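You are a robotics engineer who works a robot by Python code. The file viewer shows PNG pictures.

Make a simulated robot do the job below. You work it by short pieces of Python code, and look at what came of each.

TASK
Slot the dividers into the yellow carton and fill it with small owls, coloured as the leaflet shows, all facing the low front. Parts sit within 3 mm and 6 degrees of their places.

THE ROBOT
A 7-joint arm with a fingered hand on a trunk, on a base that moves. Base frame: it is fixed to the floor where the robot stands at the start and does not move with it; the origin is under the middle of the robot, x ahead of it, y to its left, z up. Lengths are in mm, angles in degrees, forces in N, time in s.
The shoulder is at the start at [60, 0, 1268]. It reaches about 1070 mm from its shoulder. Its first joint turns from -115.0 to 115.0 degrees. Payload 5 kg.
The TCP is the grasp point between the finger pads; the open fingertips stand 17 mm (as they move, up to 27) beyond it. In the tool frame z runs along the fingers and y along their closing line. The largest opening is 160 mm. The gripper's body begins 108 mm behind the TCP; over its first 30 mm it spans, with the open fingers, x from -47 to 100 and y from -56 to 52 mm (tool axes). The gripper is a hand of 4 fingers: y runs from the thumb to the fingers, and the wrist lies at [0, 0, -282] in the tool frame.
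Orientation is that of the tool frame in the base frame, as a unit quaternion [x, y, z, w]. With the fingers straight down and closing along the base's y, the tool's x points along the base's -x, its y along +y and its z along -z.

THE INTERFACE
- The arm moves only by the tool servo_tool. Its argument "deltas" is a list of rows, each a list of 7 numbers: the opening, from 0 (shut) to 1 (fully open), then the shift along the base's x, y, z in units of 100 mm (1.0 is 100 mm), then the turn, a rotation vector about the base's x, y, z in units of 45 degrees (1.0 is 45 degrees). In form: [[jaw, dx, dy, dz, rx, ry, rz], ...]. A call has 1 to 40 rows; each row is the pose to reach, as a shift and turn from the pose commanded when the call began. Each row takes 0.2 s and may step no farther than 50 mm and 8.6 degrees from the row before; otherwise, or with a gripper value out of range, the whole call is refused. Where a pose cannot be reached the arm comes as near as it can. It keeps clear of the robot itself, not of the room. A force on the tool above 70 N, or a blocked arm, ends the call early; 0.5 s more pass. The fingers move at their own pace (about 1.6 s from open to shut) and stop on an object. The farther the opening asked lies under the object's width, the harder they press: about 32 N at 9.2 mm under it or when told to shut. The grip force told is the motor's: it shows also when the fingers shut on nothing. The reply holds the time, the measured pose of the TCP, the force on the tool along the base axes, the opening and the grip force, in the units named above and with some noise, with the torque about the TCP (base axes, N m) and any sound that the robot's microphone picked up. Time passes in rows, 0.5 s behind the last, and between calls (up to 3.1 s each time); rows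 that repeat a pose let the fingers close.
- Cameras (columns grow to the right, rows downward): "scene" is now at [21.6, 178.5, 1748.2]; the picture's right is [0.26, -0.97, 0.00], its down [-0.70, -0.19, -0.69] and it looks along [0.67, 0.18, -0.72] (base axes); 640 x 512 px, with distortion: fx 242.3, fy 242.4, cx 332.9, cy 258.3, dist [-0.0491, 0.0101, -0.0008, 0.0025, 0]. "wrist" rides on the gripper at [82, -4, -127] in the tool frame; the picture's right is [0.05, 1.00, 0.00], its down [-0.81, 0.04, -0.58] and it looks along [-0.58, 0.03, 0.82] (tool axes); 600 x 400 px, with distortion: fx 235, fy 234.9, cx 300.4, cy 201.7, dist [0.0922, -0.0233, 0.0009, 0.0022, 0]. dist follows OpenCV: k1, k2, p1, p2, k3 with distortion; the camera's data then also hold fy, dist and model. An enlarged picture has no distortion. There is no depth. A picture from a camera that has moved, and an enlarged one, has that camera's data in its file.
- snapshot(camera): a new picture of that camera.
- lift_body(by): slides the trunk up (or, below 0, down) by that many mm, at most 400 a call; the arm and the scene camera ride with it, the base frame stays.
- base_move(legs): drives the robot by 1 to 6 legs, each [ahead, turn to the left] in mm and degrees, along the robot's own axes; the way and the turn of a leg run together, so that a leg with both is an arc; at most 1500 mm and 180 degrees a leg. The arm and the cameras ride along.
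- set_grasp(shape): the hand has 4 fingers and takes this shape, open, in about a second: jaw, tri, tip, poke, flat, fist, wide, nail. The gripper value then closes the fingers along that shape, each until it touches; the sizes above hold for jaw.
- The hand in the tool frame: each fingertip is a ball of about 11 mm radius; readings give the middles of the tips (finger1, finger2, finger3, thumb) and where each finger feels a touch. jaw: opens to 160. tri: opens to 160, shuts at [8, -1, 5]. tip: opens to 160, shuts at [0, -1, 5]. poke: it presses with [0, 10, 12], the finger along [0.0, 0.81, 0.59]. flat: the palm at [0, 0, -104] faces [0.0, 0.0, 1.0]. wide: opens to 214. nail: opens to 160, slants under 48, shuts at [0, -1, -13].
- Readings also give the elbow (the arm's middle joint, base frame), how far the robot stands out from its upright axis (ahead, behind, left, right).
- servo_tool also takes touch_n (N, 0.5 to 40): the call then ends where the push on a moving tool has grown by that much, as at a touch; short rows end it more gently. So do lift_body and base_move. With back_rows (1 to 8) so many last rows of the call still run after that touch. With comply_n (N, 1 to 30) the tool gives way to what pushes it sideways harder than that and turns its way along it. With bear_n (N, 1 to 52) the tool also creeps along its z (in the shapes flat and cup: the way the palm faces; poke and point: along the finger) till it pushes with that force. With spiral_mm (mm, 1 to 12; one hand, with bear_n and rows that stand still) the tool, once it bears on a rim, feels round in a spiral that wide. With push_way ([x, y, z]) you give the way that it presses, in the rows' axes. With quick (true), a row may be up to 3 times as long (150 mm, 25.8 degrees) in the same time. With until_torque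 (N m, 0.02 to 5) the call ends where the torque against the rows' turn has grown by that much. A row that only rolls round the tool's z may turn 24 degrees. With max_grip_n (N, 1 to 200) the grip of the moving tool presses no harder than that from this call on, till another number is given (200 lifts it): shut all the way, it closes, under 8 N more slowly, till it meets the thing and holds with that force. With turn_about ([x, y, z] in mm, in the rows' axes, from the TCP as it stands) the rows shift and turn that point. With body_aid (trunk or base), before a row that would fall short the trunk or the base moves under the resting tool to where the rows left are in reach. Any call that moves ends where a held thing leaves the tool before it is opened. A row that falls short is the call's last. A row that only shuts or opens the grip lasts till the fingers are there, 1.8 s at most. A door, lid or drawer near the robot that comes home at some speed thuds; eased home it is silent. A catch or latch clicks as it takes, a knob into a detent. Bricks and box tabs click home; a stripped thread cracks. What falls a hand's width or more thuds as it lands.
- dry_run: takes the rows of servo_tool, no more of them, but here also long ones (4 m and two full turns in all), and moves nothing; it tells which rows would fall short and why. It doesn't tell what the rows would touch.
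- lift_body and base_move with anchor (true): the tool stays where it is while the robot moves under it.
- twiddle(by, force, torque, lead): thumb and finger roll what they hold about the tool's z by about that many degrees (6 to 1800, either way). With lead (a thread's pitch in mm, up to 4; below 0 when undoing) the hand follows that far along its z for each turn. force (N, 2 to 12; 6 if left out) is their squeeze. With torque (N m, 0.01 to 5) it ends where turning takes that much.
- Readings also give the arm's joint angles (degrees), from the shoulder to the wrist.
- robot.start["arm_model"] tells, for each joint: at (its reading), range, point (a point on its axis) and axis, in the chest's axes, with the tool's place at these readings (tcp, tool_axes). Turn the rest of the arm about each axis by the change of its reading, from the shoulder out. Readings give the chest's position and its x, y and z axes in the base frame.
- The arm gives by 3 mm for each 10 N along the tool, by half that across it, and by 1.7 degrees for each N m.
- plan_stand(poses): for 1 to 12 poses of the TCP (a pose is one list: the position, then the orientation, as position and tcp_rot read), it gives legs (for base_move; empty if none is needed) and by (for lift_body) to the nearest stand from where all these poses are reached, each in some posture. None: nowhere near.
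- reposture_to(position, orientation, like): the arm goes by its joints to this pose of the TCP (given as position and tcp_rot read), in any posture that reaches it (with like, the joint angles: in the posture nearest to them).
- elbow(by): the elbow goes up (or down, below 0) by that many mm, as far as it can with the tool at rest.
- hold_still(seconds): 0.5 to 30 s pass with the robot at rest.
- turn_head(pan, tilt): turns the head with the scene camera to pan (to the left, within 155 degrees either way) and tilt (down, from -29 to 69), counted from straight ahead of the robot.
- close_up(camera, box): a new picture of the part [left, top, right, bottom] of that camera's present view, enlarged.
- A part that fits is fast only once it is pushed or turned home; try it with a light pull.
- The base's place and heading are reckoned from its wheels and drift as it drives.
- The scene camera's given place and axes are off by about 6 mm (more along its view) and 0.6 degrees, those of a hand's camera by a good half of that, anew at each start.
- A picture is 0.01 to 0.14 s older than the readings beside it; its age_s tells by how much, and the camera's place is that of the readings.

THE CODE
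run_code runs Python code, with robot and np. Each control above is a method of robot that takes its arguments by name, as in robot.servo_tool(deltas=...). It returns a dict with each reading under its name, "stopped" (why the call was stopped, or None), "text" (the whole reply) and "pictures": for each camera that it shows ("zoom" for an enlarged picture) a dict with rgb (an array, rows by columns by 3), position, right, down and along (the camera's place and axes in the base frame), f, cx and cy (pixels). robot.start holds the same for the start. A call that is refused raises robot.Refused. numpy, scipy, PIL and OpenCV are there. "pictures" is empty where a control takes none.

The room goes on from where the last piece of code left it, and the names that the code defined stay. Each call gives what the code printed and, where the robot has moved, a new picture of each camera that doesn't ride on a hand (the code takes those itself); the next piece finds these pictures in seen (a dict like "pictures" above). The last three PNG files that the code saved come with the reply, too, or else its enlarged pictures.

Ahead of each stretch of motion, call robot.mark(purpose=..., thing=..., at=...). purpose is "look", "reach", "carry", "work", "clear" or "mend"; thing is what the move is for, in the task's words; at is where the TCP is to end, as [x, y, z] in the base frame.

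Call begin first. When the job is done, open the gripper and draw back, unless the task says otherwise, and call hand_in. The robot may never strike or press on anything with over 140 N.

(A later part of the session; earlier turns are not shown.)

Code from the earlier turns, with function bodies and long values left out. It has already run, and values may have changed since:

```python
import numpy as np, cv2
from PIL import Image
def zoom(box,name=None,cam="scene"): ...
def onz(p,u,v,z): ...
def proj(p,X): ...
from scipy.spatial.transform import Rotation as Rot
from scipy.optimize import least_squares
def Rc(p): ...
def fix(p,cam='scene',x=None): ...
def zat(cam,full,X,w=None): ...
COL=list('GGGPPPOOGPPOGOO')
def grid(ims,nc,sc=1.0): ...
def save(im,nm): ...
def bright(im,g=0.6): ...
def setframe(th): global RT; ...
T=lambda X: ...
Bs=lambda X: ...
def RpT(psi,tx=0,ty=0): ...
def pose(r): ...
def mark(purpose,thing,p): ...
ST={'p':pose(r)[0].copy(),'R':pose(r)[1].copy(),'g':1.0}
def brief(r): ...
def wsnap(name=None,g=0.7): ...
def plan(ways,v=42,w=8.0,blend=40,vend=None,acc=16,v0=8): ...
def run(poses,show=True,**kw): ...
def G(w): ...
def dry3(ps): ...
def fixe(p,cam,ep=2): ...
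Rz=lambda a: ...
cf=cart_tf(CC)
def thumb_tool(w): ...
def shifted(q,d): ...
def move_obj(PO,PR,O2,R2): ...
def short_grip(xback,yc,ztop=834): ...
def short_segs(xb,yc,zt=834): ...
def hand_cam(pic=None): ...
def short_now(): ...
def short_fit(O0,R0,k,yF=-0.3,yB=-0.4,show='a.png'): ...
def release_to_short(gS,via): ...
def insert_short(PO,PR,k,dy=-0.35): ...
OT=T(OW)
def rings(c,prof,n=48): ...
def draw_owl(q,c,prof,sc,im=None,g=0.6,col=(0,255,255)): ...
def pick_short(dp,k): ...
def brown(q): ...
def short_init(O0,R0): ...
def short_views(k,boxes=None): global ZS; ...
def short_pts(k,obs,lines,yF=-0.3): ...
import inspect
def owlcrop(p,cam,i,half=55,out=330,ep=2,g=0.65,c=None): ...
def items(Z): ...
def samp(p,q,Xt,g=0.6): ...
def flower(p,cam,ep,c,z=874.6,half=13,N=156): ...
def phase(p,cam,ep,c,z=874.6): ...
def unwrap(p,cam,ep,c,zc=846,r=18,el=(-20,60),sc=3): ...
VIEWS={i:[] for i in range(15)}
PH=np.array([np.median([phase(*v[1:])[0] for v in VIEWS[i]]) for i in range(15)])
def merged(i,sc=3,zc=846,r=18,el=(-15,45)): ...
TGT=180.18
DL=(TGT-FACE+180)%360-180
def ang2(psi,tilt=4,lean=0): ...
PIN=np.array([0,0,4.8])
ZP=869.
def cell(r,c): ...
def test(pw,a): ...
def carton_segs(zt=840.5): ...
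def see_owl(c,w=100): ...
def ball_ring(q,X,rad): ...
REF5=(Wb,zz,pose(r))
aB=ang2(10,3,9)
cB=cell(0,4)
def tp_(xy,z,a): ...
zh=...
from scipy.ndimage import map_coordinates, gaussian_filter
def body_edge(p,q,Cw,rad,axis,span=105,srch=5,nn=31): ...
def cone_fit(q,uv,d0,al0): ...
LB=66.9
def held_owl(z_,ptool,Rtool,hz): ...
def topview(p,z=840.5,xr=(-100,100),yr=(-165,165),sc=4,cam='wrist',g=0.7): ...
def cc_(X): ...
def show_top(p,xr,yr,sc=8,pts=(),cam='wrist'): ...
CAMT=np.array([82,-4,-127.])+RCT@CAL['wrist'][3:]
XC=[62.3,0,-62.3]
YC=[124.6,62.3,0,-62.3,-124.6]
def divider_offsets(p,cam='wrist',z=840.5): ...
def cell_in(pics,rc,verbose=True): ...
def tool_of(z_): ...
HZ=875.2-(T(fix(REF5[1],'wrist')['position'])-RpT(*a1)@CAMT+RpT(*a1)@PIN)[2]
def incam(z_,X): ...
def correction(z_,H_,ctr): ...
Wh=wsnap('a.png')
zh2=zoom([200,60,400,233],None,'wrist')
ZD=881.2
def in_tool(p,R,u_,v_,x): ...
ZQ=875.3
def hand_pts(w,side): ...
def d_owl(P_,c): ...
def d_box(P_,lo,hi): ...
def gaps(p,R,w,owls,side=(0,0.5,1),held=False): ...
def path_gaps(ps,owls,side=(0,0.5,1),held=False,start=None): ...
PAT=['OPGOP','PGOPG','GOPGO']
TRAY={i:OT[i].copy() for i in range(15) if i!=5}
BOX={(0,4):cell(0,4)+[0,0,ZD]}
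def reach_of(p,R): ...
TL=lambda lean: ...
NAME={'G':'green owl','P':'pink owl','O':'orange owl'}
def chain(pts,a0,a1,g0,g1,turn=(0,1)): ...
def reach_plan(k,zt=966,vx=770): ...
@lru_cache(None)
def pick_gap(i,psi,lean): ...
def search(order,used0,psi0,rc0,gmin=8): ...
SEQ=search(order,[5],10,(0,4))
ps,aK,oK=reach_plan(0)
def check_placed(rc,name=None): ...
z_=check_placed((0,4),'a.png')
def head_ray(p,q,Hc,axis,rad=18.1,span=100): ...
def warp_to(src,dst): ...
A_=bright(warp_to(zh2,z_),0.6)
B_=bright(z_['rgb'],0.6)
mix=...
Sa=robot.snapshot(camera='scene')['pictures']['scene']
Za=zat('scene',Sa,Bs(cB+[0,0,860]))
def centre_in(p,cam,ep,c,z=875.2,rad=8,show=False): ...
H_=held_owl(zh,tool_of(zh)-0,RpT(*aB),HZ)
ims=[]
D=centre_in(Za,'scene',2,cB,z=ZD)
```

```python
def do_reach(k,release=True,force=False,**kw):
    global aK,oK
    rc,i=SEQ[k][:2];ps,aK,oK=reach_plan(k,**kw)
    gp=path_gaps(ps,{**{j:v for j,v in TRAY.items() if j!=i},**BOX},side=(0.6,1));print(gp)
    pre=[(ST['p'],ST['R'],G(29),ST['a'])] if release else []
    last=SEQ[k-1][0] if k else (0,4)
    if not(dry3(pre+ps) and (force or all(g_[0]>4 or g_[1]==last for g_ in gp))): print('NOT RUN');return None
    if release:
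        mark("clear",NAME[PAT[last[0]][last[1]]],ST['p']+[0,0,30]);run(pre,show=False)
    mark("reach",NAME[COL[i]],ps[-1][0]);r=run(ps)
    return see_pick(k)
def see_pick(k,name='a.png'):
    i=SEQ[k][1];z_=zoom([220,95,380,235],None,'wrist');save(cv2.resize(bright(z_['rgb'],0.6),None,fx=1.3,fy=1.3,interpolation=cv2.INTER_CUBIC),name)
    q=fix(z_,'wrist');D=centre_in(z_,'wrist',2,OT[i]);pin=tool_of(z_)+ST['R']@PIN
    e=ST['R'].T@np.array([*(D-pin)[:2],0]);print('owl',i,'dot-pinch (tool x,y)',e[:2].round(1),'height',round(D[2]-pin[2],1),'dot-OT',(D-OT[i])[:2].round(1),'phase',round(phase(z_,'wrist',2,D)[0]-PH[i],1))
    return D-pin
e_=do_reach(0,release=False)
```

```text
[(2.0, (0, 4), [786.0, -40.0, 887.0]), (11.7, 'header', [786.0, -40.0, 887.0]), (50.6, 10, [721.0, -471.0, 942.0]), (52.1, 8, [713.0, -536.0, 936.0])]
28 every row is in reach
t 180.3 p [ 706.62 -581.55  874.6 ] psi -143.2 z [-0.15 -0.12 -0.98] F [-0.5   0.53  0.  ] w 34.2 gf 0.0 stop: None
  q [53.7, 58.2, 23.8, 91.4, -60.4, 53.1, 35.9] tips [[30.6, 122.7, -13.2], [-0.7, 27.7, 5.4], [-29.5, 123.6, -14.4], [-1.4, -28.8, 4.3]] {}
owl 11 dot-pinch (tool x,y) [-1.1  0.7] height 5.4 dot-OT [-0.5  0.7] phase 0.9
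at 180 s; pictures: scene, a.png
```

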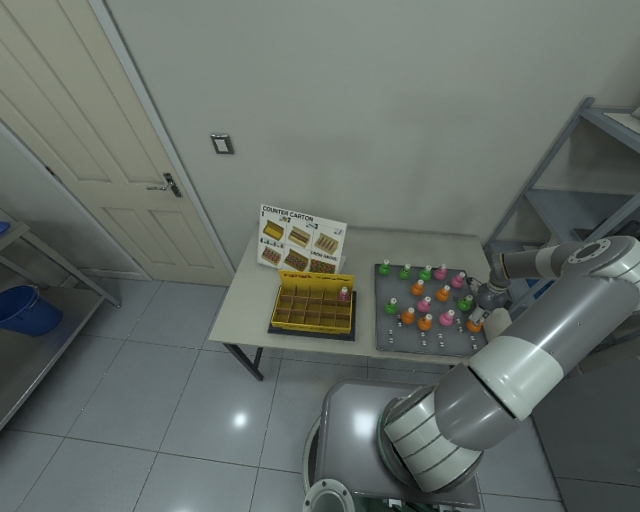

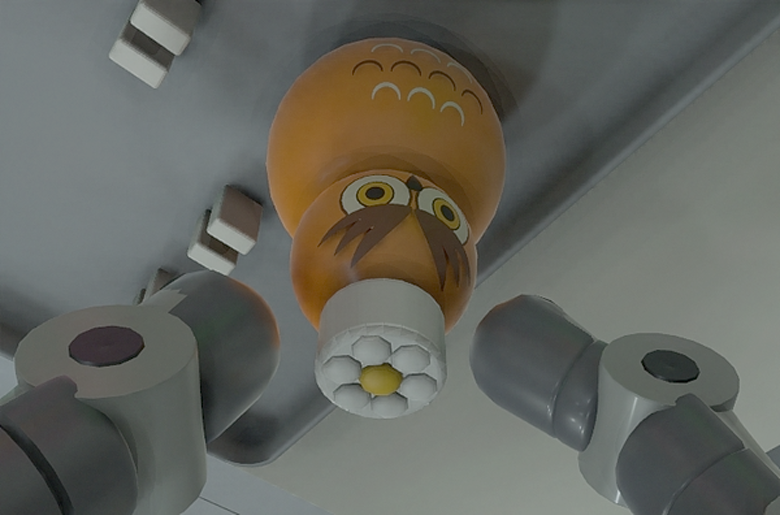

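```python
def do_grasp(k,e):
    global HZ
    i=SEQ[k][1];HZ=(e[2]+4.9)/2
    et=ST['R'].T@np.array([e[0],e[1],0])-[-0.7,0.3,0];rows=[]
    if np.hypot(*et[:2])>1.6 or abs(e[2]-4.9)>2:
        d=ST['R']@et;d[2]=(e[2]-4.9) if abs(e[2]-4.9)>2 else 0;print('shift',d.round(1));HZ=(e[2]-d[2]+4.9)/2
        rows=[(ST['p']+d,ST['R'],ST['g'],ST['a'])]
    p_=rows[0][0] if rows else ST['p']
    r=run(rows+[(p_,ST['R'],G(15),ST['a'])],max_grip_n=12)
    ok=18<r['grip_width']<23 and r['finger_force']>8 and not r['stopped'];print('held' if ok else 'CHECK GRASP');return ok
def carry_plan(k,zt=980,vx=768):
    rc,i,pp,psi,lean=SEQ[k][:5];a=ang2(psi,TL(lean),lean)
    p0=ST['p']+ST['R']@PIN;c=cell(*rc)+[-2.5 if rc[0]==0 else 0,0,ZQ+58]
    d=c-p0;xc=p0[0]+d[0]*(-112-p0[1])/d[1]
    via=np.array([min(vx,xc),-112,zt+4]);e=(via-p0)[:2];e/=np.linalg.norm(e)
    pts=[(p0+[0,0,52],24),(np.array([*(p0[:2]+22*e),zt]),),(via,)]
    e=(c-via)[:2];e/=np.linalg.norm(e)
    pts+=[(np.array([*(c[:2]-4*e+([-6,0] if rc[0]==0 else 0)),zt+2]),),(c,16)]
    w=chain(pts,ST['a'],a,ST['g'],ST['g'],turn=(0,3))
    return plan(w,v=42,w=7.5,blend=30)
def do_carry(k,force=False,**kw):
    rc,i=SEQ[k][:2];ps=carry_plan(k,**kw)
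    gp=path_gaps(ps,{**{j:v for j,v in TRAY.items() if j!=i},**BOX},held=True);print(gp)
    if not(dry3(ps) and (force or all(g_[0]>(4 if g_[1]=='owl-header' else 6) for g_ in gp))): print('NOT RUN');return None
    mark("carry",NAME[COL[i]],ps[-1][0]-[0,0,58]);r=run(ps);TRAY.pop(i,None)
    if r['stopped']: return None
    return see_hover(k)
def see_hover(k):
    global zh,Wh,H_
    rc=SEQ[k][0];Wh=wsnap();zh=zoom([200,60,400,233],None,'wrist');zw=zoom([150,20,450,220],None,'wrist')
    H_=held_owl(zh,tool_of(zh),ST['R'],HZ);ctr,off=cell_in([zh,zw],rc)
    print('R %.2f res %.2f n %d yaw %.1f'%(H_['R'],H_['res'],H_['n'],H_['yaw']),'lean',np.degrees((H_['D']-H_['B'])[:2]/LB).round(1),'B-cell',(H_['B']-ctr)[:2].round(1),'frame',np.round(off,1))
    im=cv2.resize(bright(zh['rgb'],0.6),None,fx=1.3,fy=1.3,interpolation=cv2.INTER_CUBIC)
    for u_ in list(H_['uv'])+list(proj(fix(zh,'wrist'),Bs(H_['D']))): cv2.circle(im,(int(u_[0]*1.3+.65),int(u_[1]*1.3+.65)),2,(0,255,255),-1)
    tv=show_top(zw,(XC[rc[0]]-62,XC[rc[0]]+62),(YC[rc[1]]-70,YC[rc[1]]+70),sc=4,pts=[H_['B']])
    tv=np.pad(tv,((0,max(0,im.shape[0]-tv.shape[0])),(0,0),(0,0)))[:im.shape[0]];save(np.hstack([im,tv]),'b.png')
    return correction(zh,H_,ctr)
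if do_grasp(0,e_): C_=do_carry(0)
```

```text
t 181.8 p [ 706.66 -581.68  874.5 ] psi -143.2 z [-0.15 -0.12 -0.98] F [-0.02 -0.81  0.7 ] w 20.8 gf 11.6 stop: None
  q [53.7, 58.2, 23.8, 91.4, -60.4, 53.0, 35.9] tips [[30.0, 105.7, -0.7], [-0.6, 19.2, 5.0], [-30.2, 108.8, -2.4], [0.0, -21.4, 2.5]] {'mean force': [-0.02, 0.09, 0.36], 'touch': [None, [-0.4, 11.1, 4.1], None, [-0.7, -10.3, 3.1]]}
held
[(5.5, 'owl-header', [785.0, 22.0, 938.0]), (13.7, 'header', [785.0, 22.0, 938.0]), (14.8, (0, 4), [773.0, -41.0, 988.0]), (18.4, 10, [720.0, -481.0, 985.0])]
28 every row is in reach
t 187.9 p [784.63  20.83 937.7 ] psi 14.8 z [ 0.18  0.06 -0.98] F [0.04 1.03 0.4 ] w 20.5 gf 12.4 stop: None
  q [16.6, 54.0, 50.2, 111.8, -85.6, 45.9, -37.3] tips [[29.4, 104.4, 0.6], [-0.6, 19.2, 5.0], [-30.5, 95.1, 5.0], [0.0, -21.4, 2.5]] {'touch': [None, [-0.7, 10.6, 5.8], None, [0.1, -11.0, 3.5]]}
  axis 0 {np.float64(31.15): (2.2, 13)}
  axis 1 {np.float64(-93.45): (-0.8, 6), np.float64(-31.15): (-1.0, 11), np.float64(31.15): (-0.5, 14)}
R 26.00 res 0.09 n 31 yaw 0.5 lean [1.6 0. ] B-cell [-5.1 -0.8] frame [ 2.2 -0.8]
  turn [ 0.  -1.6 -0.5] shift [ 3.2  0.8 -0. ]
at 188 s; pictures: scene, b.png
```

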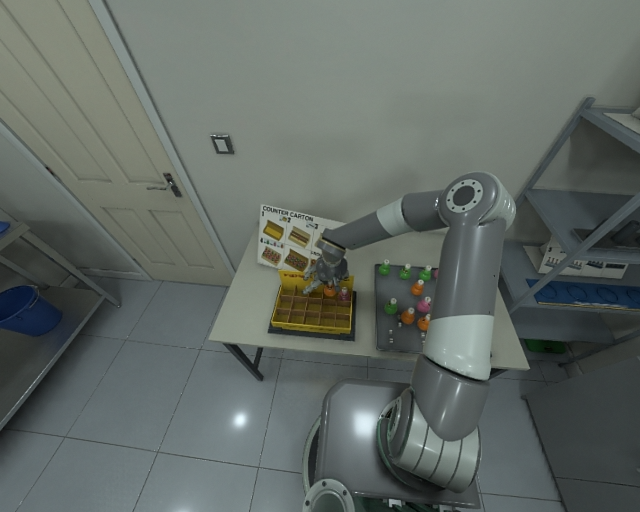

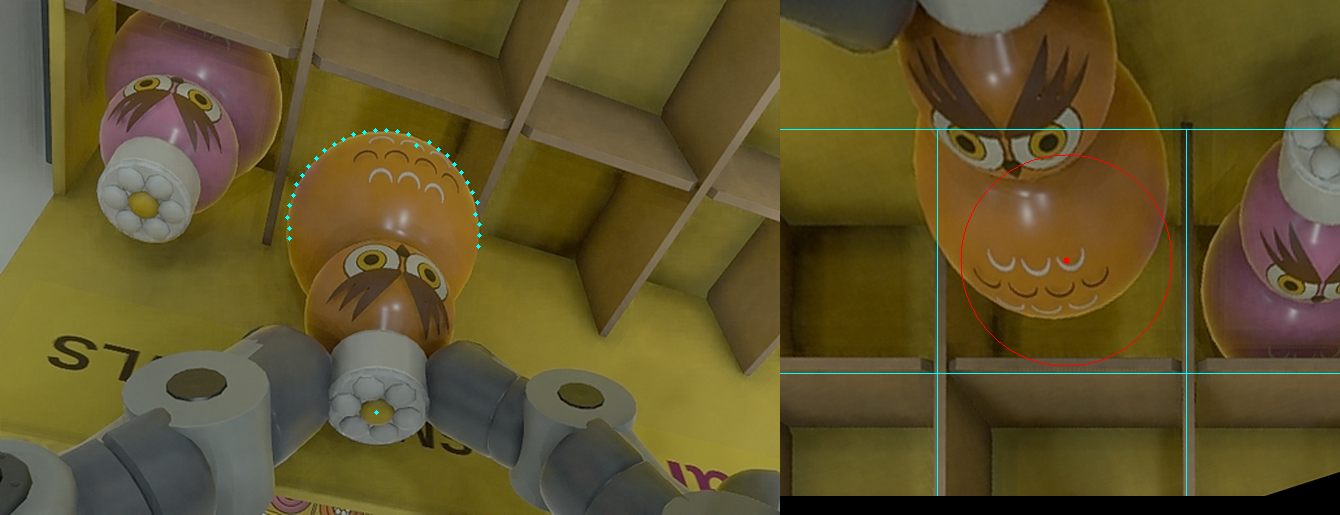

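```python
def do_place(k,C_,zq=None):
    rc,i=SEQ[k][:2];pc,ac=C_;pin=pc+RpT(*ac)@PIN;g_=ST['g'];zq=zq or ZQ
    if np.linalg.norm(pc-ST['p'])>7: print('big correction');return None
    ps=plan([(tp_(pin,zq+48,ac),ac,g_,5),(tp_(pin,zq+4,ac),ac,g_,5),(tp_(pin,zq-4,ac),ac,g_,2.2)],v=5,v0=4,blend=5,vend=2.2)
    gp=path_gaps(ps[-3:],BOX,start=ps[-4]);print(gp)
    if gp and gp[0][0]<3: print('NOT RUN');return None
    mark("carry",NAME[COL[i]],tp_(pin,zq,ac));r=run(ps,touch_n=2)
    z=(pose(r)[0]+pose(r)[1]@PIN)[2];print('pinch z %.1f'%z)
    ok=bool(r['stopped']) and 'changed by' in r['stopped'] and abs(z-zq)<3
    if ok: BOX[rc]=cell(*rc)+[0,0,ZD]
    else: print('CHECK PLACE')
    check_placed(rc,'c.png');return ok
do_place(0,C_)
```

```text
[(9.4, (0, 4), [788.0, 22.0, 876.0]), (10.5, 'header', [788.0, 22.0, 881.0])]
t 191.5 p [788.27  22.01 882.1 ] psi 14.4 z [ 0.21  0.05 -0.98] F [-0.1  -0.17  0.5 ] w 20.3 gf 11.6 stop: stopped in row 15: the force on the tool changed by as much as was asked; the commanded pose now lies on the row's line, as far along as the tool got
  q [12.2, 59.0, 44.2, 110.4, -95.1, 41.7, -27.0] tips [[30.0, 104.8, 0.1], [-0.1, 18.5, 5.9], [-30.5, 95.1, 5.0], [0.0, -21.4, 2.5]] {'touch': [None, [0.3, 12.2, 4.7], None, [0.0, -9.4, 3.2]]}
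pinch z 877.4
cell (0, 3) dot-cell [3.6 1.3] frame [2.4 0.6] yaw 0.8
at 191 s; pictures: scene, c.png
```

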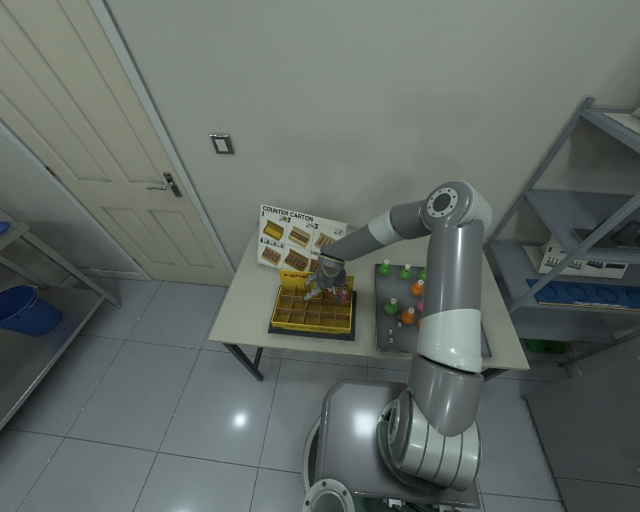

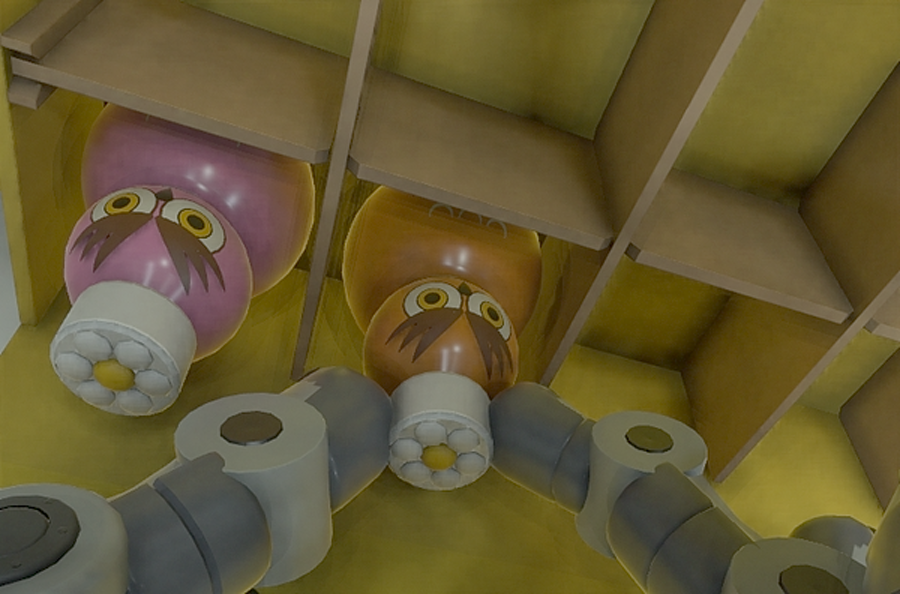

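```python
zw=zoom([150,20,450,240],None,'wrist');zc=zoom([190,50,410,243],None,'wrist')
print('cam',tool_of(zw),ST['p'])
for zz_ in (zw,zc):
    for rc in ((0,4),(0,3)):
        ctr,off=cell_in([zz_],rc,rc==(0,3));D=centre_in(zz_,'wrist',2,cell(*rc)+[3,0,0],z=ZD);print(rc,(D-cell(*rc)).round(1),np.round(off,1))
Sa=robot.snapshot(camera='scene')['pictures']['scene'];Za=zat('scene',Sa,Bs(cell(0,3)+[-40,0,860]))
E=divider_offsets(Za,'scene');print([(a_,L0,round(float(np.median(E[(E[:,0]==a_)&(E[:,1]==L0),3])),2),int(((E[:,0]==a_)&(E[:,1]==L0)).sum())) for a_,L0 in sorted({(e[0],e[1]) for e in E})])
for rc in ((0,4),(0,3)):
    D=centre_in(Za,'scene',2,cell(*rc),z=ZD);print(rc,None if D is None else (D-cell(*rc)).round(1))
save(cv2.resize(bright(Za['rgb'],0.7),None,fx=2,fy=2,interpolation=cv2.INTER_CUBIC),'a.png')
save(show_top(zw,(-45,100),(-165,20),sc=7),'b.png')
```

```text
cam [790.12  22.12 882.69] [788.27  22.01 882.1 ]
(0, 4) [  3.8   0.4 881.2] [2.8 0.2]
  axis 0 {np.float64(-31.15): (2.0, 1), np.float64(31.15): (2.8, 4)}
  axis 1 {np.float64(-93.45): (0.3, 6), np.float64(-31.15): (0.3, 8), np.float64(31.15): (1.15, 4)}
(0, 3) [  6.    2.1 881.2] [2.8 0.6]
(0, 4) [  3.8   0.4 881.2] [2.8 0.5]
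  axis 0 {np.float64(31.15): (2.8, 4)}
  axis 1 {np.float64(-93.45): (0.75, 4), np.float64(-31.15): (0.2, 7), np.float64(31.15): (1.3, 5)}
(0, 3) [  6.    2.2 881.2] [2.8 0.8]
[(np.float64(0.0), np.float64(-31.15), 0.3, 25), (np.float64(0.0), np.float64(31.15), 0.8, 13), (np.float64(1.0), np.float64(-93.45), -1.15, 6), (np.float64(1.0), np.float64(-31.15), -0.9, 9), (np.float64(1.0), np.float64(31.15), -0.4, 9), (np.float64(1.0), np.float64(93.45), -0.3, 11)]
(0, 4) [  0.3   0.2 881.2]
(0, 3) [  0.7  -5.4 881.2]
at 191 s; pictures: a.png, b.png
```

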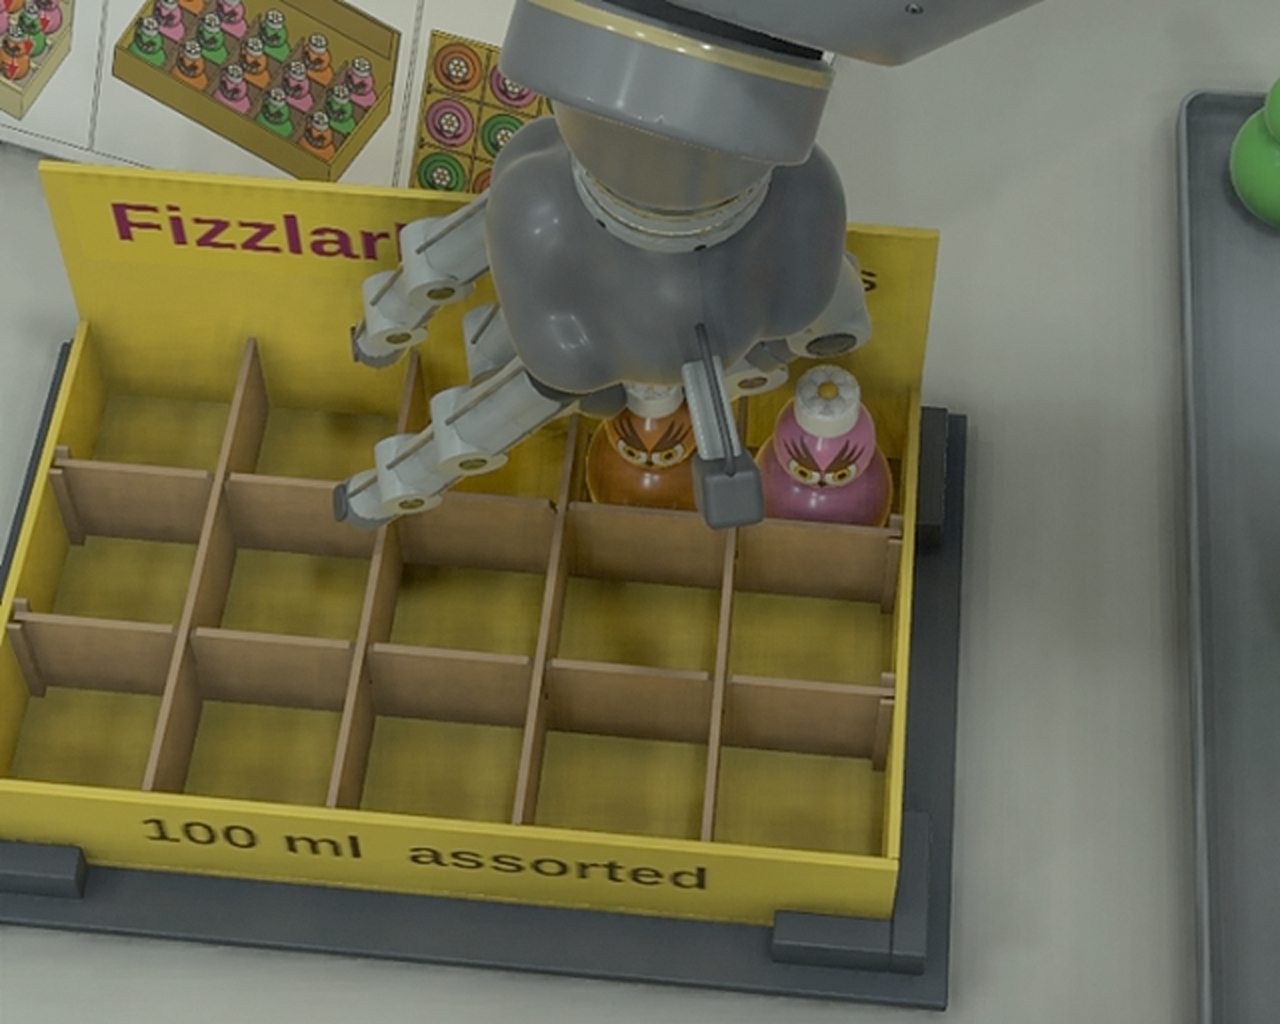

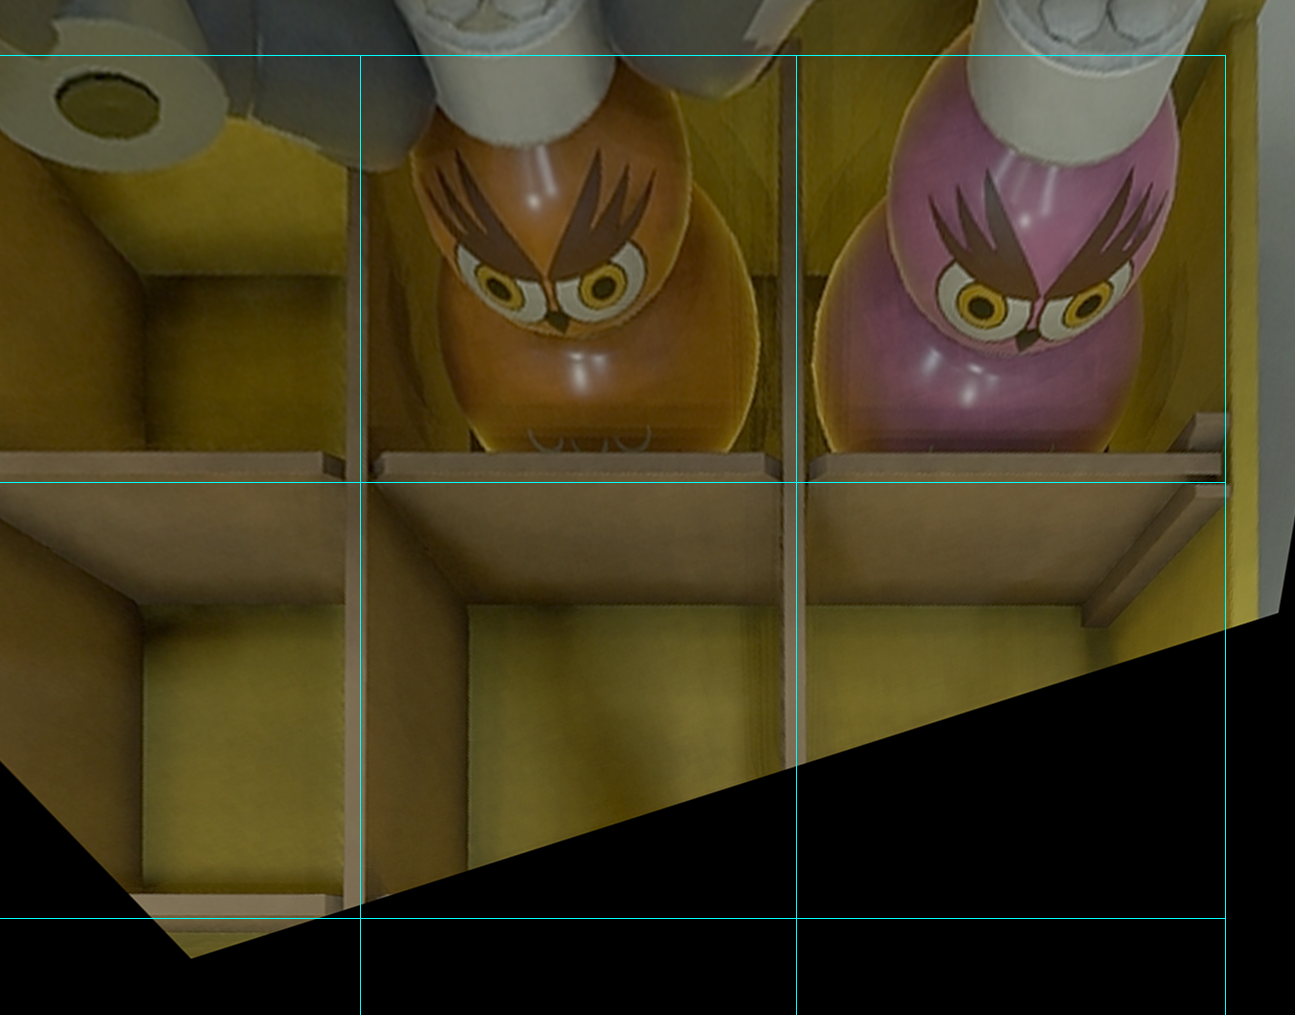

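```python
Rh=RpT(*ang2(15,0.5,11))
def toolp(z_,R): return T(fix(z_,'wrist')['position'])-R@CAMT
def rot_of(z_):
    return RT.T@Rc(z_)
D4=centre_in(zh,'wrist',2,cell(0,4)+[3,0,0],z=ZD);print('hover: pink',D4-cell(0,4),'D',H_['D']-cell(0,3),'B',H_['B']-cell(0,3),'tool',toolp(zh,Rh))
print('turn between pictures',np.degrees(Rot.from_matrix(rot_of(zc)@rot_of(zh).T).as_rotvec()).round(2),'cam shift',T(zc['position'])-T(zh['position']))
Dl=centre_in(zc,'wrist',2,cell(0,3)+[3,0,0],z=ZD)
print('dot in camera: hover',incam(zh,H_['D']).round(1),'low',incam(zc,Dl).round(1))
print('first owl: ref',incam(REF5[1],centre_in(REF5[1],'wrist',2,OT[5])).round(1),'low',incam(zh2,centre_in(zh2,'wrist',2,cB,z=ZD)).round(1))
def ring_r(p,cam,D):
    q=fix(p,cam);th=np.radians(np.arange(0,360,2.));rr=np.arange(3,13,0.05)
    X=np.stack([D[0]+rr[:,None]*np.cos(th),D[1]+rr[:,None]*np.sin(th),np.full((len(rr),len(th)),D[2]-0.6)],-1)
    return samp(p,q,X,0.7)
zf=zoom([150,110,330,230],None,'wrist')
save(grid([flower(zf,'wrist',2,centre_in(zf,'wrist',2,cell(*rc)+[3,0,0],z=ZD),z=ZD-.6,half=15,N=600) for rc in ((0,3),(0,4))],2),'a.png')
```

```text
hover: pink [  2.58  -0.09 881.2 ] D [ -1.    -1.26 938.98] B [ -2.9   -1.27 872.11] tool [785.77  20.05 938.54]
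turn between pictures [-0.29 -1.76 -0.31] cam shift [  1.13   3.41 -58.5 ]
dot in camera: hover [ -3.2  -1.6 149.9] low [ -2.8  -1.5 153.4]
first owl: ref [ -2.9  -1.1 150.7] low [ -2.8  -1.  152.4]
at 191 s; pictures: a.png
```

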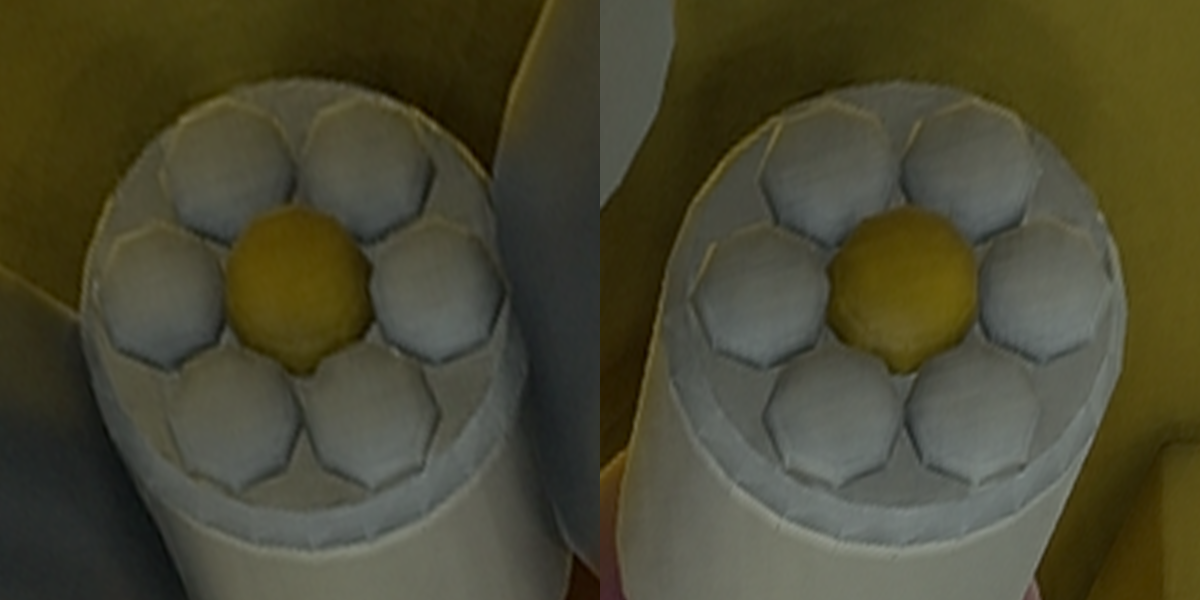

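```python
ZD=882.3;ZQ=876.0
p0_=ST['p'].copy();d=np.array([-2.0,-1.1,0])
mark("mend","orange owl",p0_+d)
ps=[(p0_+d*0.3+[0,0,2],ST['R'],ST['g'],ST['a']),(p0_+d+[0,0,2.5],ST['R'],ST['g'],ST['a'])]+[(p0_+d+[0,0,z],ST['R'],ST['g'],ST['a']) for z in (1,-0.5,-2,-3.5,-5)]
r=run(ps[:2],show=False);r=run(ps[2:],touch_n=2);print('pinch z',(pose(r)[0]+pose(r)[1]@PIN)[2])
z_=check_placed((0,3),'a.png')
zw=zoom([150,20,450,240],None,'wrist')
for rc in ((0,4),(0,3)):
    ctr,off=cell_in([zw],rc,False);D=centre_in(zw,'wrist',2,cell(*rc)+[2,0,0],z=ZD);print(rc,(D-ctr).round(1),np.round(off,1),incam(zw,D).round(1))
```

```text
t 193.5 p [786.45  20.55 883.2 ] psi 14.4 z [ 0.21  0.05 -0.98] F [ 0.12 -0.19  0.7 ] w 19.9 gf 11.9 stop: stopped in row 4: the force on the tool changed by as much as was asked; the commanded pose now lies on the row's line, as far along as the tool got
  q [12.4, 58.7, 44.1, 110.9, -95.3, 41.4, -26.6] tips [[30.0, 104.8, 0.1], [-0.2, 20.8, 5.9], [-30.5, 95.1, 5.0], [0.1, -20.1, 3.7]] {'touch': [None, [-0.5, 12.0, 4.9], None, [-0.1, -9.2, 4.1]]}
pinch z 878.5130423554496
cell (0, 3) dot-cell [ 0.4 -0.9] frame [1.2 0.9] yaw 1.5
(0, 4) [ -0.2   0.3 882.3] [1.6 0.6] [-60.9 -14.8 138.8]
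(0, 3) [ -0.   -1.  882.3] [1.6 0.9] [ -2.5  -1.5 151.8]
at 193 s; pictures: scene, a.png
```

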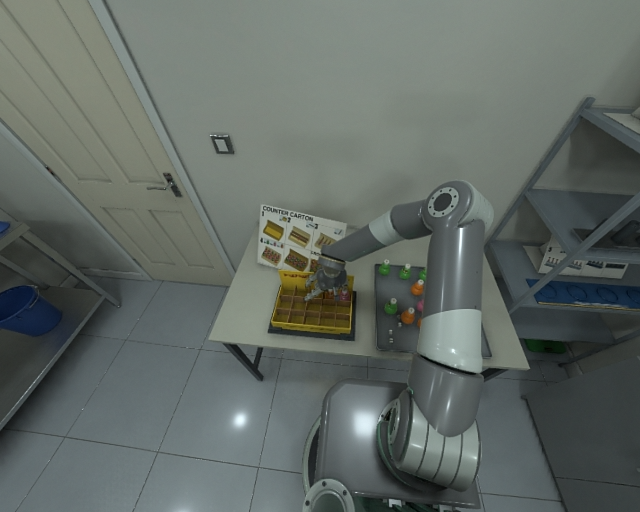

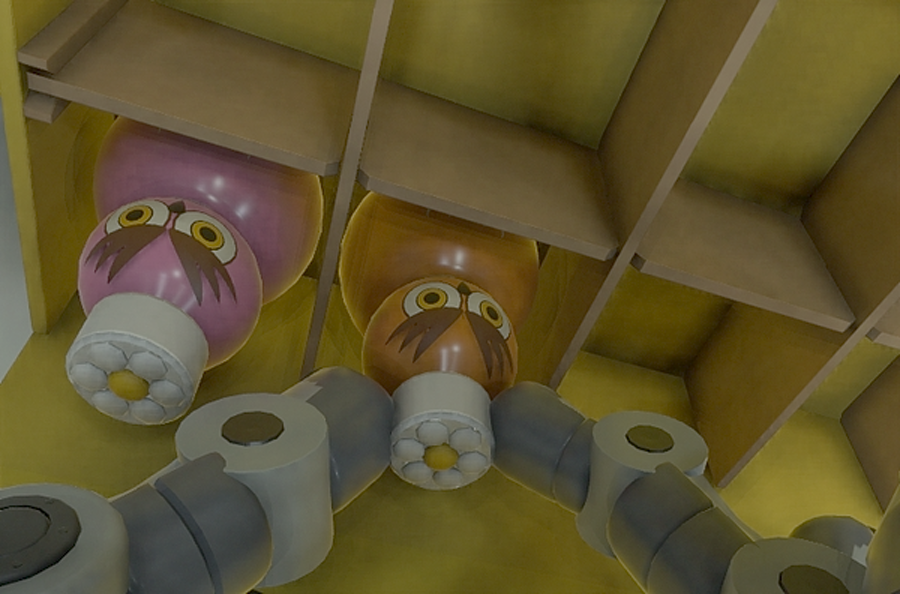

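```python
DEP=151.3
def hz_of(z_):
    q=fix(z_,'wrist');pin=tool_of(z_)+ST['R']@PIN;D=centre_in(z_,'wrist',2,pin,z=pin[2]+4.5);o=T(q['position'])
    D2=o+(D-o)*DEP/incam(z_,D)[2];return D2[2]-pin[2]
def see_hover(k):
    global zh,Wh,H_
    rc=SEQ[k][0];zh=zoom([200,60,400,233],None,'wrist');zw=zoom([150,20,450,220],None,'wrist')
    H_=held_owl(zh,tool_of(zh),ST['R'],hz_of(zh));ctr,off=cell_in([zh,zw],rc)
    print('R %.2f res %.2f n %d yaw %.1f'%(H_['R'],H_['res'],H_['n'],H_['yaw']),'lean',np.degrees((H_['D']-H_['B'])[:2]/LB).round(1),'B-cell',(H_['B']-ctr)[:2].round(1),'frame',np.round(off,1),'dot cam',incam(zh,H_['D']).round(1))
    im=cv2.resize(bright(zh['rgb'],0.6),None,fx=1.3,fy=1.3,interpolation=cv2.INTER_CUBIC)
    for u_ in list(H_['uv'])+list(proj(fix(zh,'wrist'),Bs(H_['D']))): cv2.circle(im,(int(u_[0]*1.3+.65),int(u_[1]*1.3+.65)),2,(0,255,255),-1)
    tv=show_top(zw,(XC[rc[0]]-62,XC[rc[0]]+62),(YC[rc[1]]-70,YC[rc[1]]+70),sc=4,pts=[H_['B']])
    tv=np.pad(tv,((0,max(0,im.shape[0]-tv.shape[0])),(0,0),(0,0)))[:im.shape[0]];save(np.hstack([im,tv]),'b.png')
    return correction(zh,H_,ctr)
def do_place(k,C_):
    rc,i=SEQ[k][:2];pc,ac=C_;pin=pc+RpT(*ac)@PIN;g_=ST['g']
    if np.linalg.norm(pc-ST['p'])>7: print('big correction');return None
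    ps=plan([(tp_(pin,ZQ+47,ac),ac,g_,8),(tp_(pin,ZQ+6,ac),ac,g_,12)],v=12,blend=6,vend=5)
    gp=path_gaps(ps[-2:],BOX,start=ps[-3]);print(gp)
    if gp and gp[0][0]<3: print('NOT RUN');return None
    mark("carry",NAME[COL[i]],tp_(pin,ZQ,ac));r=run(ps,show=False)
    F=T(r['wrist_force'])
    if r['stopped'] or np.linalg.norm(F)>2.5: brief(r);print('CHECK');return None
    z_=zoom([190,50,410,243],None,'wrist');zw=zoom([130,10,470,237],None,'wrist');pz=tool_of(z_)+ST['R']@PIN
    D=centre_in(z_,'wrist',2,pz,z=pz[2]+hz_of(z_));ctr,off=cell_in([z_,zw],rc,False);e=(ctr-D)[:2]
    print('low: dot-cell',(-e).round(1),'dot z %.1f'%D[2],'frame',np.round(off,1))
    if np.linalg.norm(e)>4: print('CHECK');return None
    e=e*0.8 if np.linalg.norm(e)>0.9 else e*0
    xy=pin[:2]+e
    ps=[(tp_(xy,z,ac),RpT(*ac),g_,ac) for z in ZQ+np.array([3.5,1.5,-0.5,-2.5,-4.5,-6.5])]
    r=run(ps,touch_n=2)
    z=(pose(r)[0]+pose(r)[1]@PIN)[2];print('pinch z %.1f'%z)
    ok=bool(r['stopped']) and 'changed by' in r['stopped'] and abs(z-ZQ)<3.2
    if ok: BOX[rc]=cell(*rc)+[0,0,ZD]
    else: print('CHECK PLACE')
    check_placed(rc,'c.png');return ok
def see_pick(k,name='a.png'):
    i=SEQ[k][1];z_=zoom([220,95,380,235],None,'wrist');save(cv2.resize(bright(z_['rgb'],0.6),None,fx=1.3,fy=1.3,interpolation=cv2.INTER_CUBIC),name)
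    D=centre_in(z_,'wrist',2,OT[i]);pin=tool_of(z_)+ST['R']@PIN
    e=ST['R'].T@np.array([*(D-pin)[:2],0]);print('owl',i,'dot-pinch (tool x,y)',e[:2].round(1),'height',round(D[2]-pin[2],1),'dot-OT',(D-OT[i])[:2].round(1),'phase',round((phase(z_,'wrist',2,D)[0]-PH[i]+30)%60-30,1),'cam',incam(z_,D).round(1))
    return D-pin
e_=do_reach(1)
```

```text
[(0.9, (0, 3), [786.0, 21.0, 889.0]), (2.2, 'header', [763.0, -170.0, 950.0]), (10.0, (0, 4), [786.0, 21.0, 889.0]), (35.1, 13, [757.0, -242.0, 874.0])]
21 every row is in reach
NOT RUN
at 193 s; pictures: scene
```

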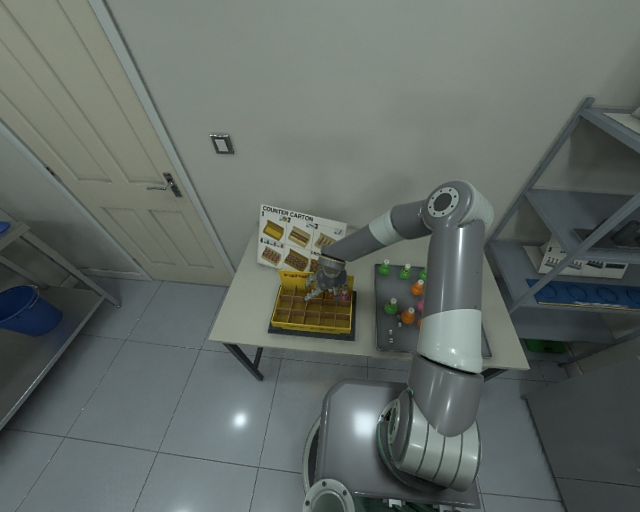

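```python
def reach_plan(k,zt=968,vx=770):
    rc,i,pp,psi,lean=SEQ[k][:5];a=ang2(psi-(DL[i]+360*round((psi-pp-DL[i])/360)),TL(lean),lean)
    p0=ST['p']+ST['R']@PIN;o=np.array([*OT[i][:2],ZP])
    pts=[(p0+[0,0,30],14)]
    d=o-p0;xc=p0[0]+d[0]*(-100-p0[1])/d[1]
    via=np.array([min(vx,xc),-100,zt])
    e=(via-p0)[:2];e/=np.linalg.norm(e)
    pts+=[(np.array([*(p0[:2]+18*e+([-8,0] if p0[0]>760 else 0)),zt-4]),),(via,)]
    e=(o-via)[:2];L_=np.linalg.norm(e);e/=L_
    pts+=[(np.array([*(o[:2]-22*e),float(np.interp(L_,[150,330],[zt-6,935]))]),),(o+[0,0,30],),(o,12)]
    w=chain(pts,ST['a'],a,G(29),G(34),turn=(1,4))
    gs=ST['g'];ST['g']=G(29);ps=plan(w,v=42,w=7.5,blend=35);ST['g']=gs
    return ps,a,o
_dp=inspect.getsource(do_place).replace("    z=(pose(r)[0]+pose(r)[1]@PIN)[2];print","    ST['p'][:2]=ps[-1][0][:2];ST['R']=RpT(*ac);ST['a']=np.array(ac)\n    z=(pose(r)[0]+pose(r)[1]@PIN)[2];print");exec(_dp)
e_=do_reach(1)
```

```text
[(0.9, (0, 3), [786.0, 21.0, 889.0]), (10.0, (0, 4), [786.0, 21.0, 889.0]), (10.7, 'header', [786.0, 21.0, 895.0]), (35.1, 13, [757.0, -242.0, 874.0])]
21 every row is in reach
t 199.3 p [ 756.77 -242.22  874.  ] psi -77.2 z [ 0.05 -0.19 -0.98] F [ 0.46 -0.4  -0.4 ] w 33.6 gf 0.0 stop: None
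  q [27.9, 52.4, 33.0, 115.4, -84.9, 43.7, 36.7] tips [[29.9, 124.9, -15.1], [0.2, 27.1, 5.5], [-29.5, 123.6, -14.9], [-0.6, -29.3, 4.7]] {}
owl 12 dot-pinch (tool x,y) [-1.4  0.1] height 5.4 dot-OT [ 0.5 -0.2] phase 0.5 cam [ -2.9  -1.5 150.4]
at 199 s; pictures: scene, a.png
```

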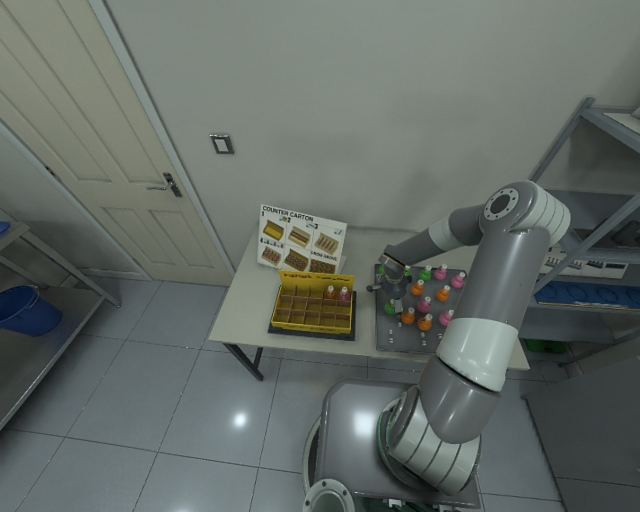

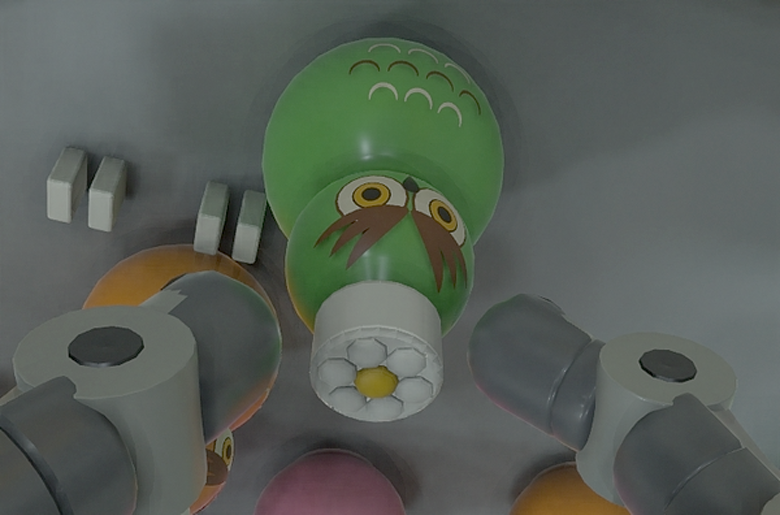

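```python
def survey(name=None):
    Sa=robot.snapshot(camera='scene')['pictures']['scene'];Za=zat('scene',Sa,Bs(cf(10,0,850)))
    E=divider_offsets(Za,'scene');off=[np.mean([np.median(E[(E[:,0]==a_)&(E[:,1]==L0),3]) for L0 in np.unique(E[E[:,0]==a_,1])]) if len(E) and (E[:,0]==a_).any() else 0 for a_ in (0,1)]
    print('scene frame',np.round(off,1))
    for rc in BOX:
        D=centre_in(Za,'scene',2,cell(*rc),z=ZD,rad=5)
        if D is not None: print(' ',rc,(cc_(D)[:2]-[XC[rc[0]],YC[rc[1]]]-off).round(1),'yaw %.1f'%((phase(Za,'scene',2,D,z=ZD-.6)[0]+30-TGT+30)%60-30))
    if name: save(cv2.resize(bright(Za['rgb'],0.7),None,fx=2,fy=2,interpolation=cv2.INTER_CUBIC),name)
    return Za
survey()
if do_grasp(1,e_): C_=do_carry(1)
```

```text
scene frame [ 0.4 -0.4]
  (0, 4) [-0.9  1. ] yaw 0.4
  (0, 3) [ 0.4 -2.9] yaw 0.7
t 200.6 p [ 756.96 -242.1   874.2 ] psi -77.2 z [ 0.05 -0.19 -0.98] F [ 0.12 -0.19  1.1 ] w 18.4 gf 12.1 stop: None
  q [27.9, 52.3, 33.0, 115.5, -85.0, 43.7, 36.7] tips [[30.2, 114.1, -7.2], [0.6, 17.7, 6.3], [-29.9, 114.5, -6.5], [0.0, -22.2, 3.8]] {'mean force': [0.16, 0.18, 0.11], 'touch': [None, [0.2, 10.0, 5.7], None, [-0.5, -12.5, 4.6]]}
held
[(5.7, 'owl-header', [785.0, 84.0, 939.0]), (13.9, 'header', [785.0, 84.0, 939.0]), (14.3, (0, 3), [775.0, 23.0, 987.0]), (15.3, (0, 4), [772.0, -33.0, 988.0])]
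19 every row is in reach
t 204.8 p [784.75  83.05 937.6 ] psi 15.1 z [ 0.19  0.06 -0.98] F [ 0.14  0.03 -1.3 ] w 17.8 gf 10.1 stop: None
  q [8.8, 56.4, 50.3, 106.6, -86.0, 49.2, -34.9] tips [[29.9, 97.0, 4.4], [0.6, 17.7, 6.3], [-29.7, 95.3, 4.5], [0.0, -22.2, 3.8]] {'touch': [None, [0.2, 10.1, 6.4], None, [0.1, -12.3, 3.5]]}
  axis 0 {np.float64(31.15): (-0.1, 15)}
  axis 1 {np.float64(-93.45): (-0.55, 4), np.float64(-31.15): (-0.5, 6), np.float64(31.15): (0.0, 9), np.float64(93.45): (0.2, 12)}
R 26.36 res 0.08 n 31 yaw 1.0 lean [1.4 0.8] B-cell [-2.9 -1.3] frame [-0.1 -0.2] dot cam [ -4.1  -1.2 151.3]
  turn [ 0.8 -1.4 -1. ] shift [ 1.2  0.5 -0.1]
at 205 s; pictures: scene, b.png
```

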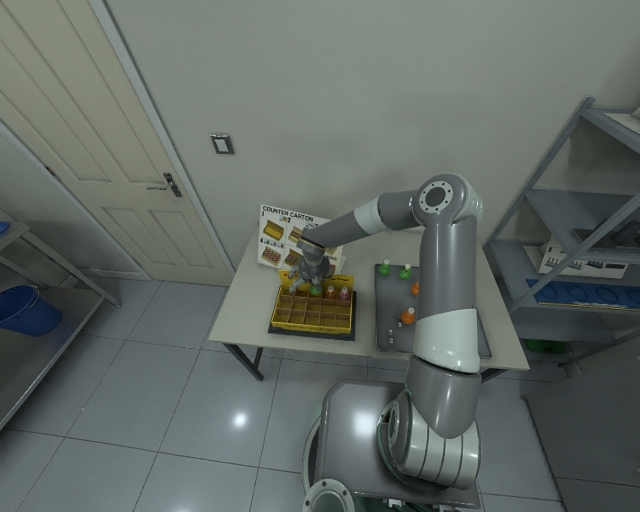

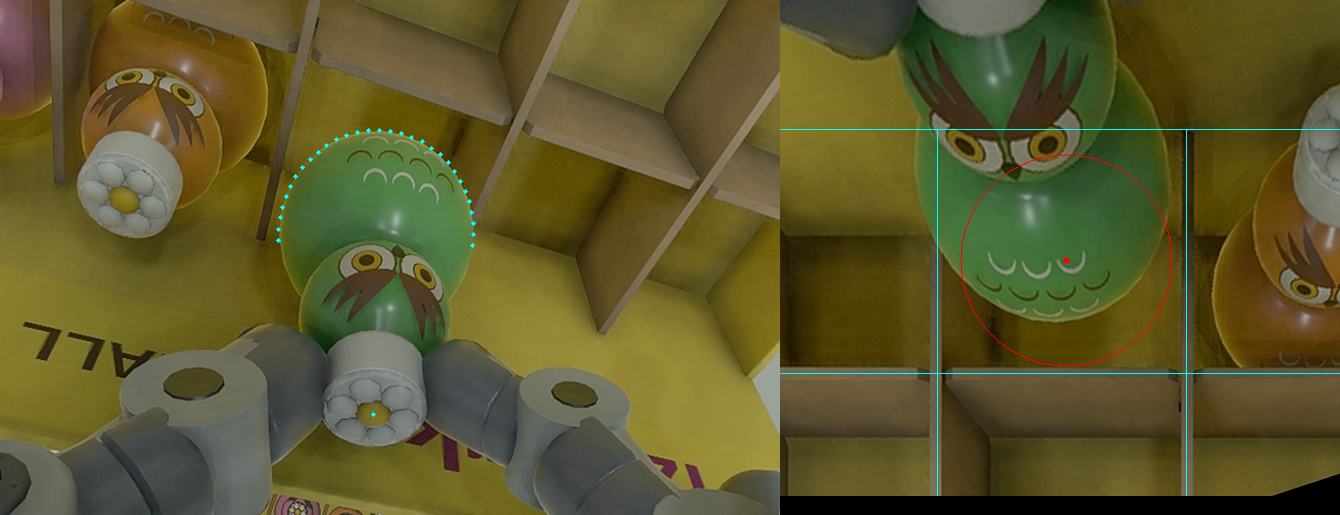

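```python
zs=zoom([220,95,380,235],None,'wrist');A_=np.array(Image.open('a.png').convert('RGB'));print(A_.shape,zs['rgb'].shape)
dummy=dict(zs);dummy['rgb']=cv2.resize(A_,zs['rgb'].shape[1::-1],interpolation=cv2.INTER_AREA)
for nm,zz_ in (('standing',dummy),('now',zs)):
    Hh=held_owl(zz_,tool_of(zz_),ST['R'],hz_of(zz_));print(nm,'R %.2f'%Hh['R'],'lean',np.degrees((Hh['D']-Hh['B'])[:2]/LB).round(2),'yaw %.1f'%Hh['yaw'],incam(zz_,Hh['D']).round(1),incam(zz_,Hh['B']).round(1))
zw=zoom([120,20,420,220],None,'wrist');zf=zoom([170,80,300,200],None,'wrist')
for rc in ((0,3),):
    ctr,off=cell_in([zw],rc);D=centre_in(zf,'wrist',2,cell(*rc),z=ZD);print(rc,(D-ctr).round(1))
```

```text
(515, 780, 3) (396, 600, 3)
standing R 26.79 lean [ 0.43 -0.23] yaw 0.7 [ -2.9  -1.6 151.3] [ -2.2 -50.3 197.2]
now R 26.38 lean [1.41 0.84] yaw 0.4 [ -4.   -1.2 151.3] [ -4.2 -50.9 196.1]
  axis 0 {np.float64(31.15): (-0.1, 9)}
  axis 1 {np.float64(-93.45): (-0.55, 2), np.float64(-31.15): (-0.55, 4), np.float64(31.15): (0.05, 6)}
(0, 3) [  0.9  -3.  882.3]
at 205 s; pictures: 515_zoom.png, 516_zoom.png, 517_zoom.png
```

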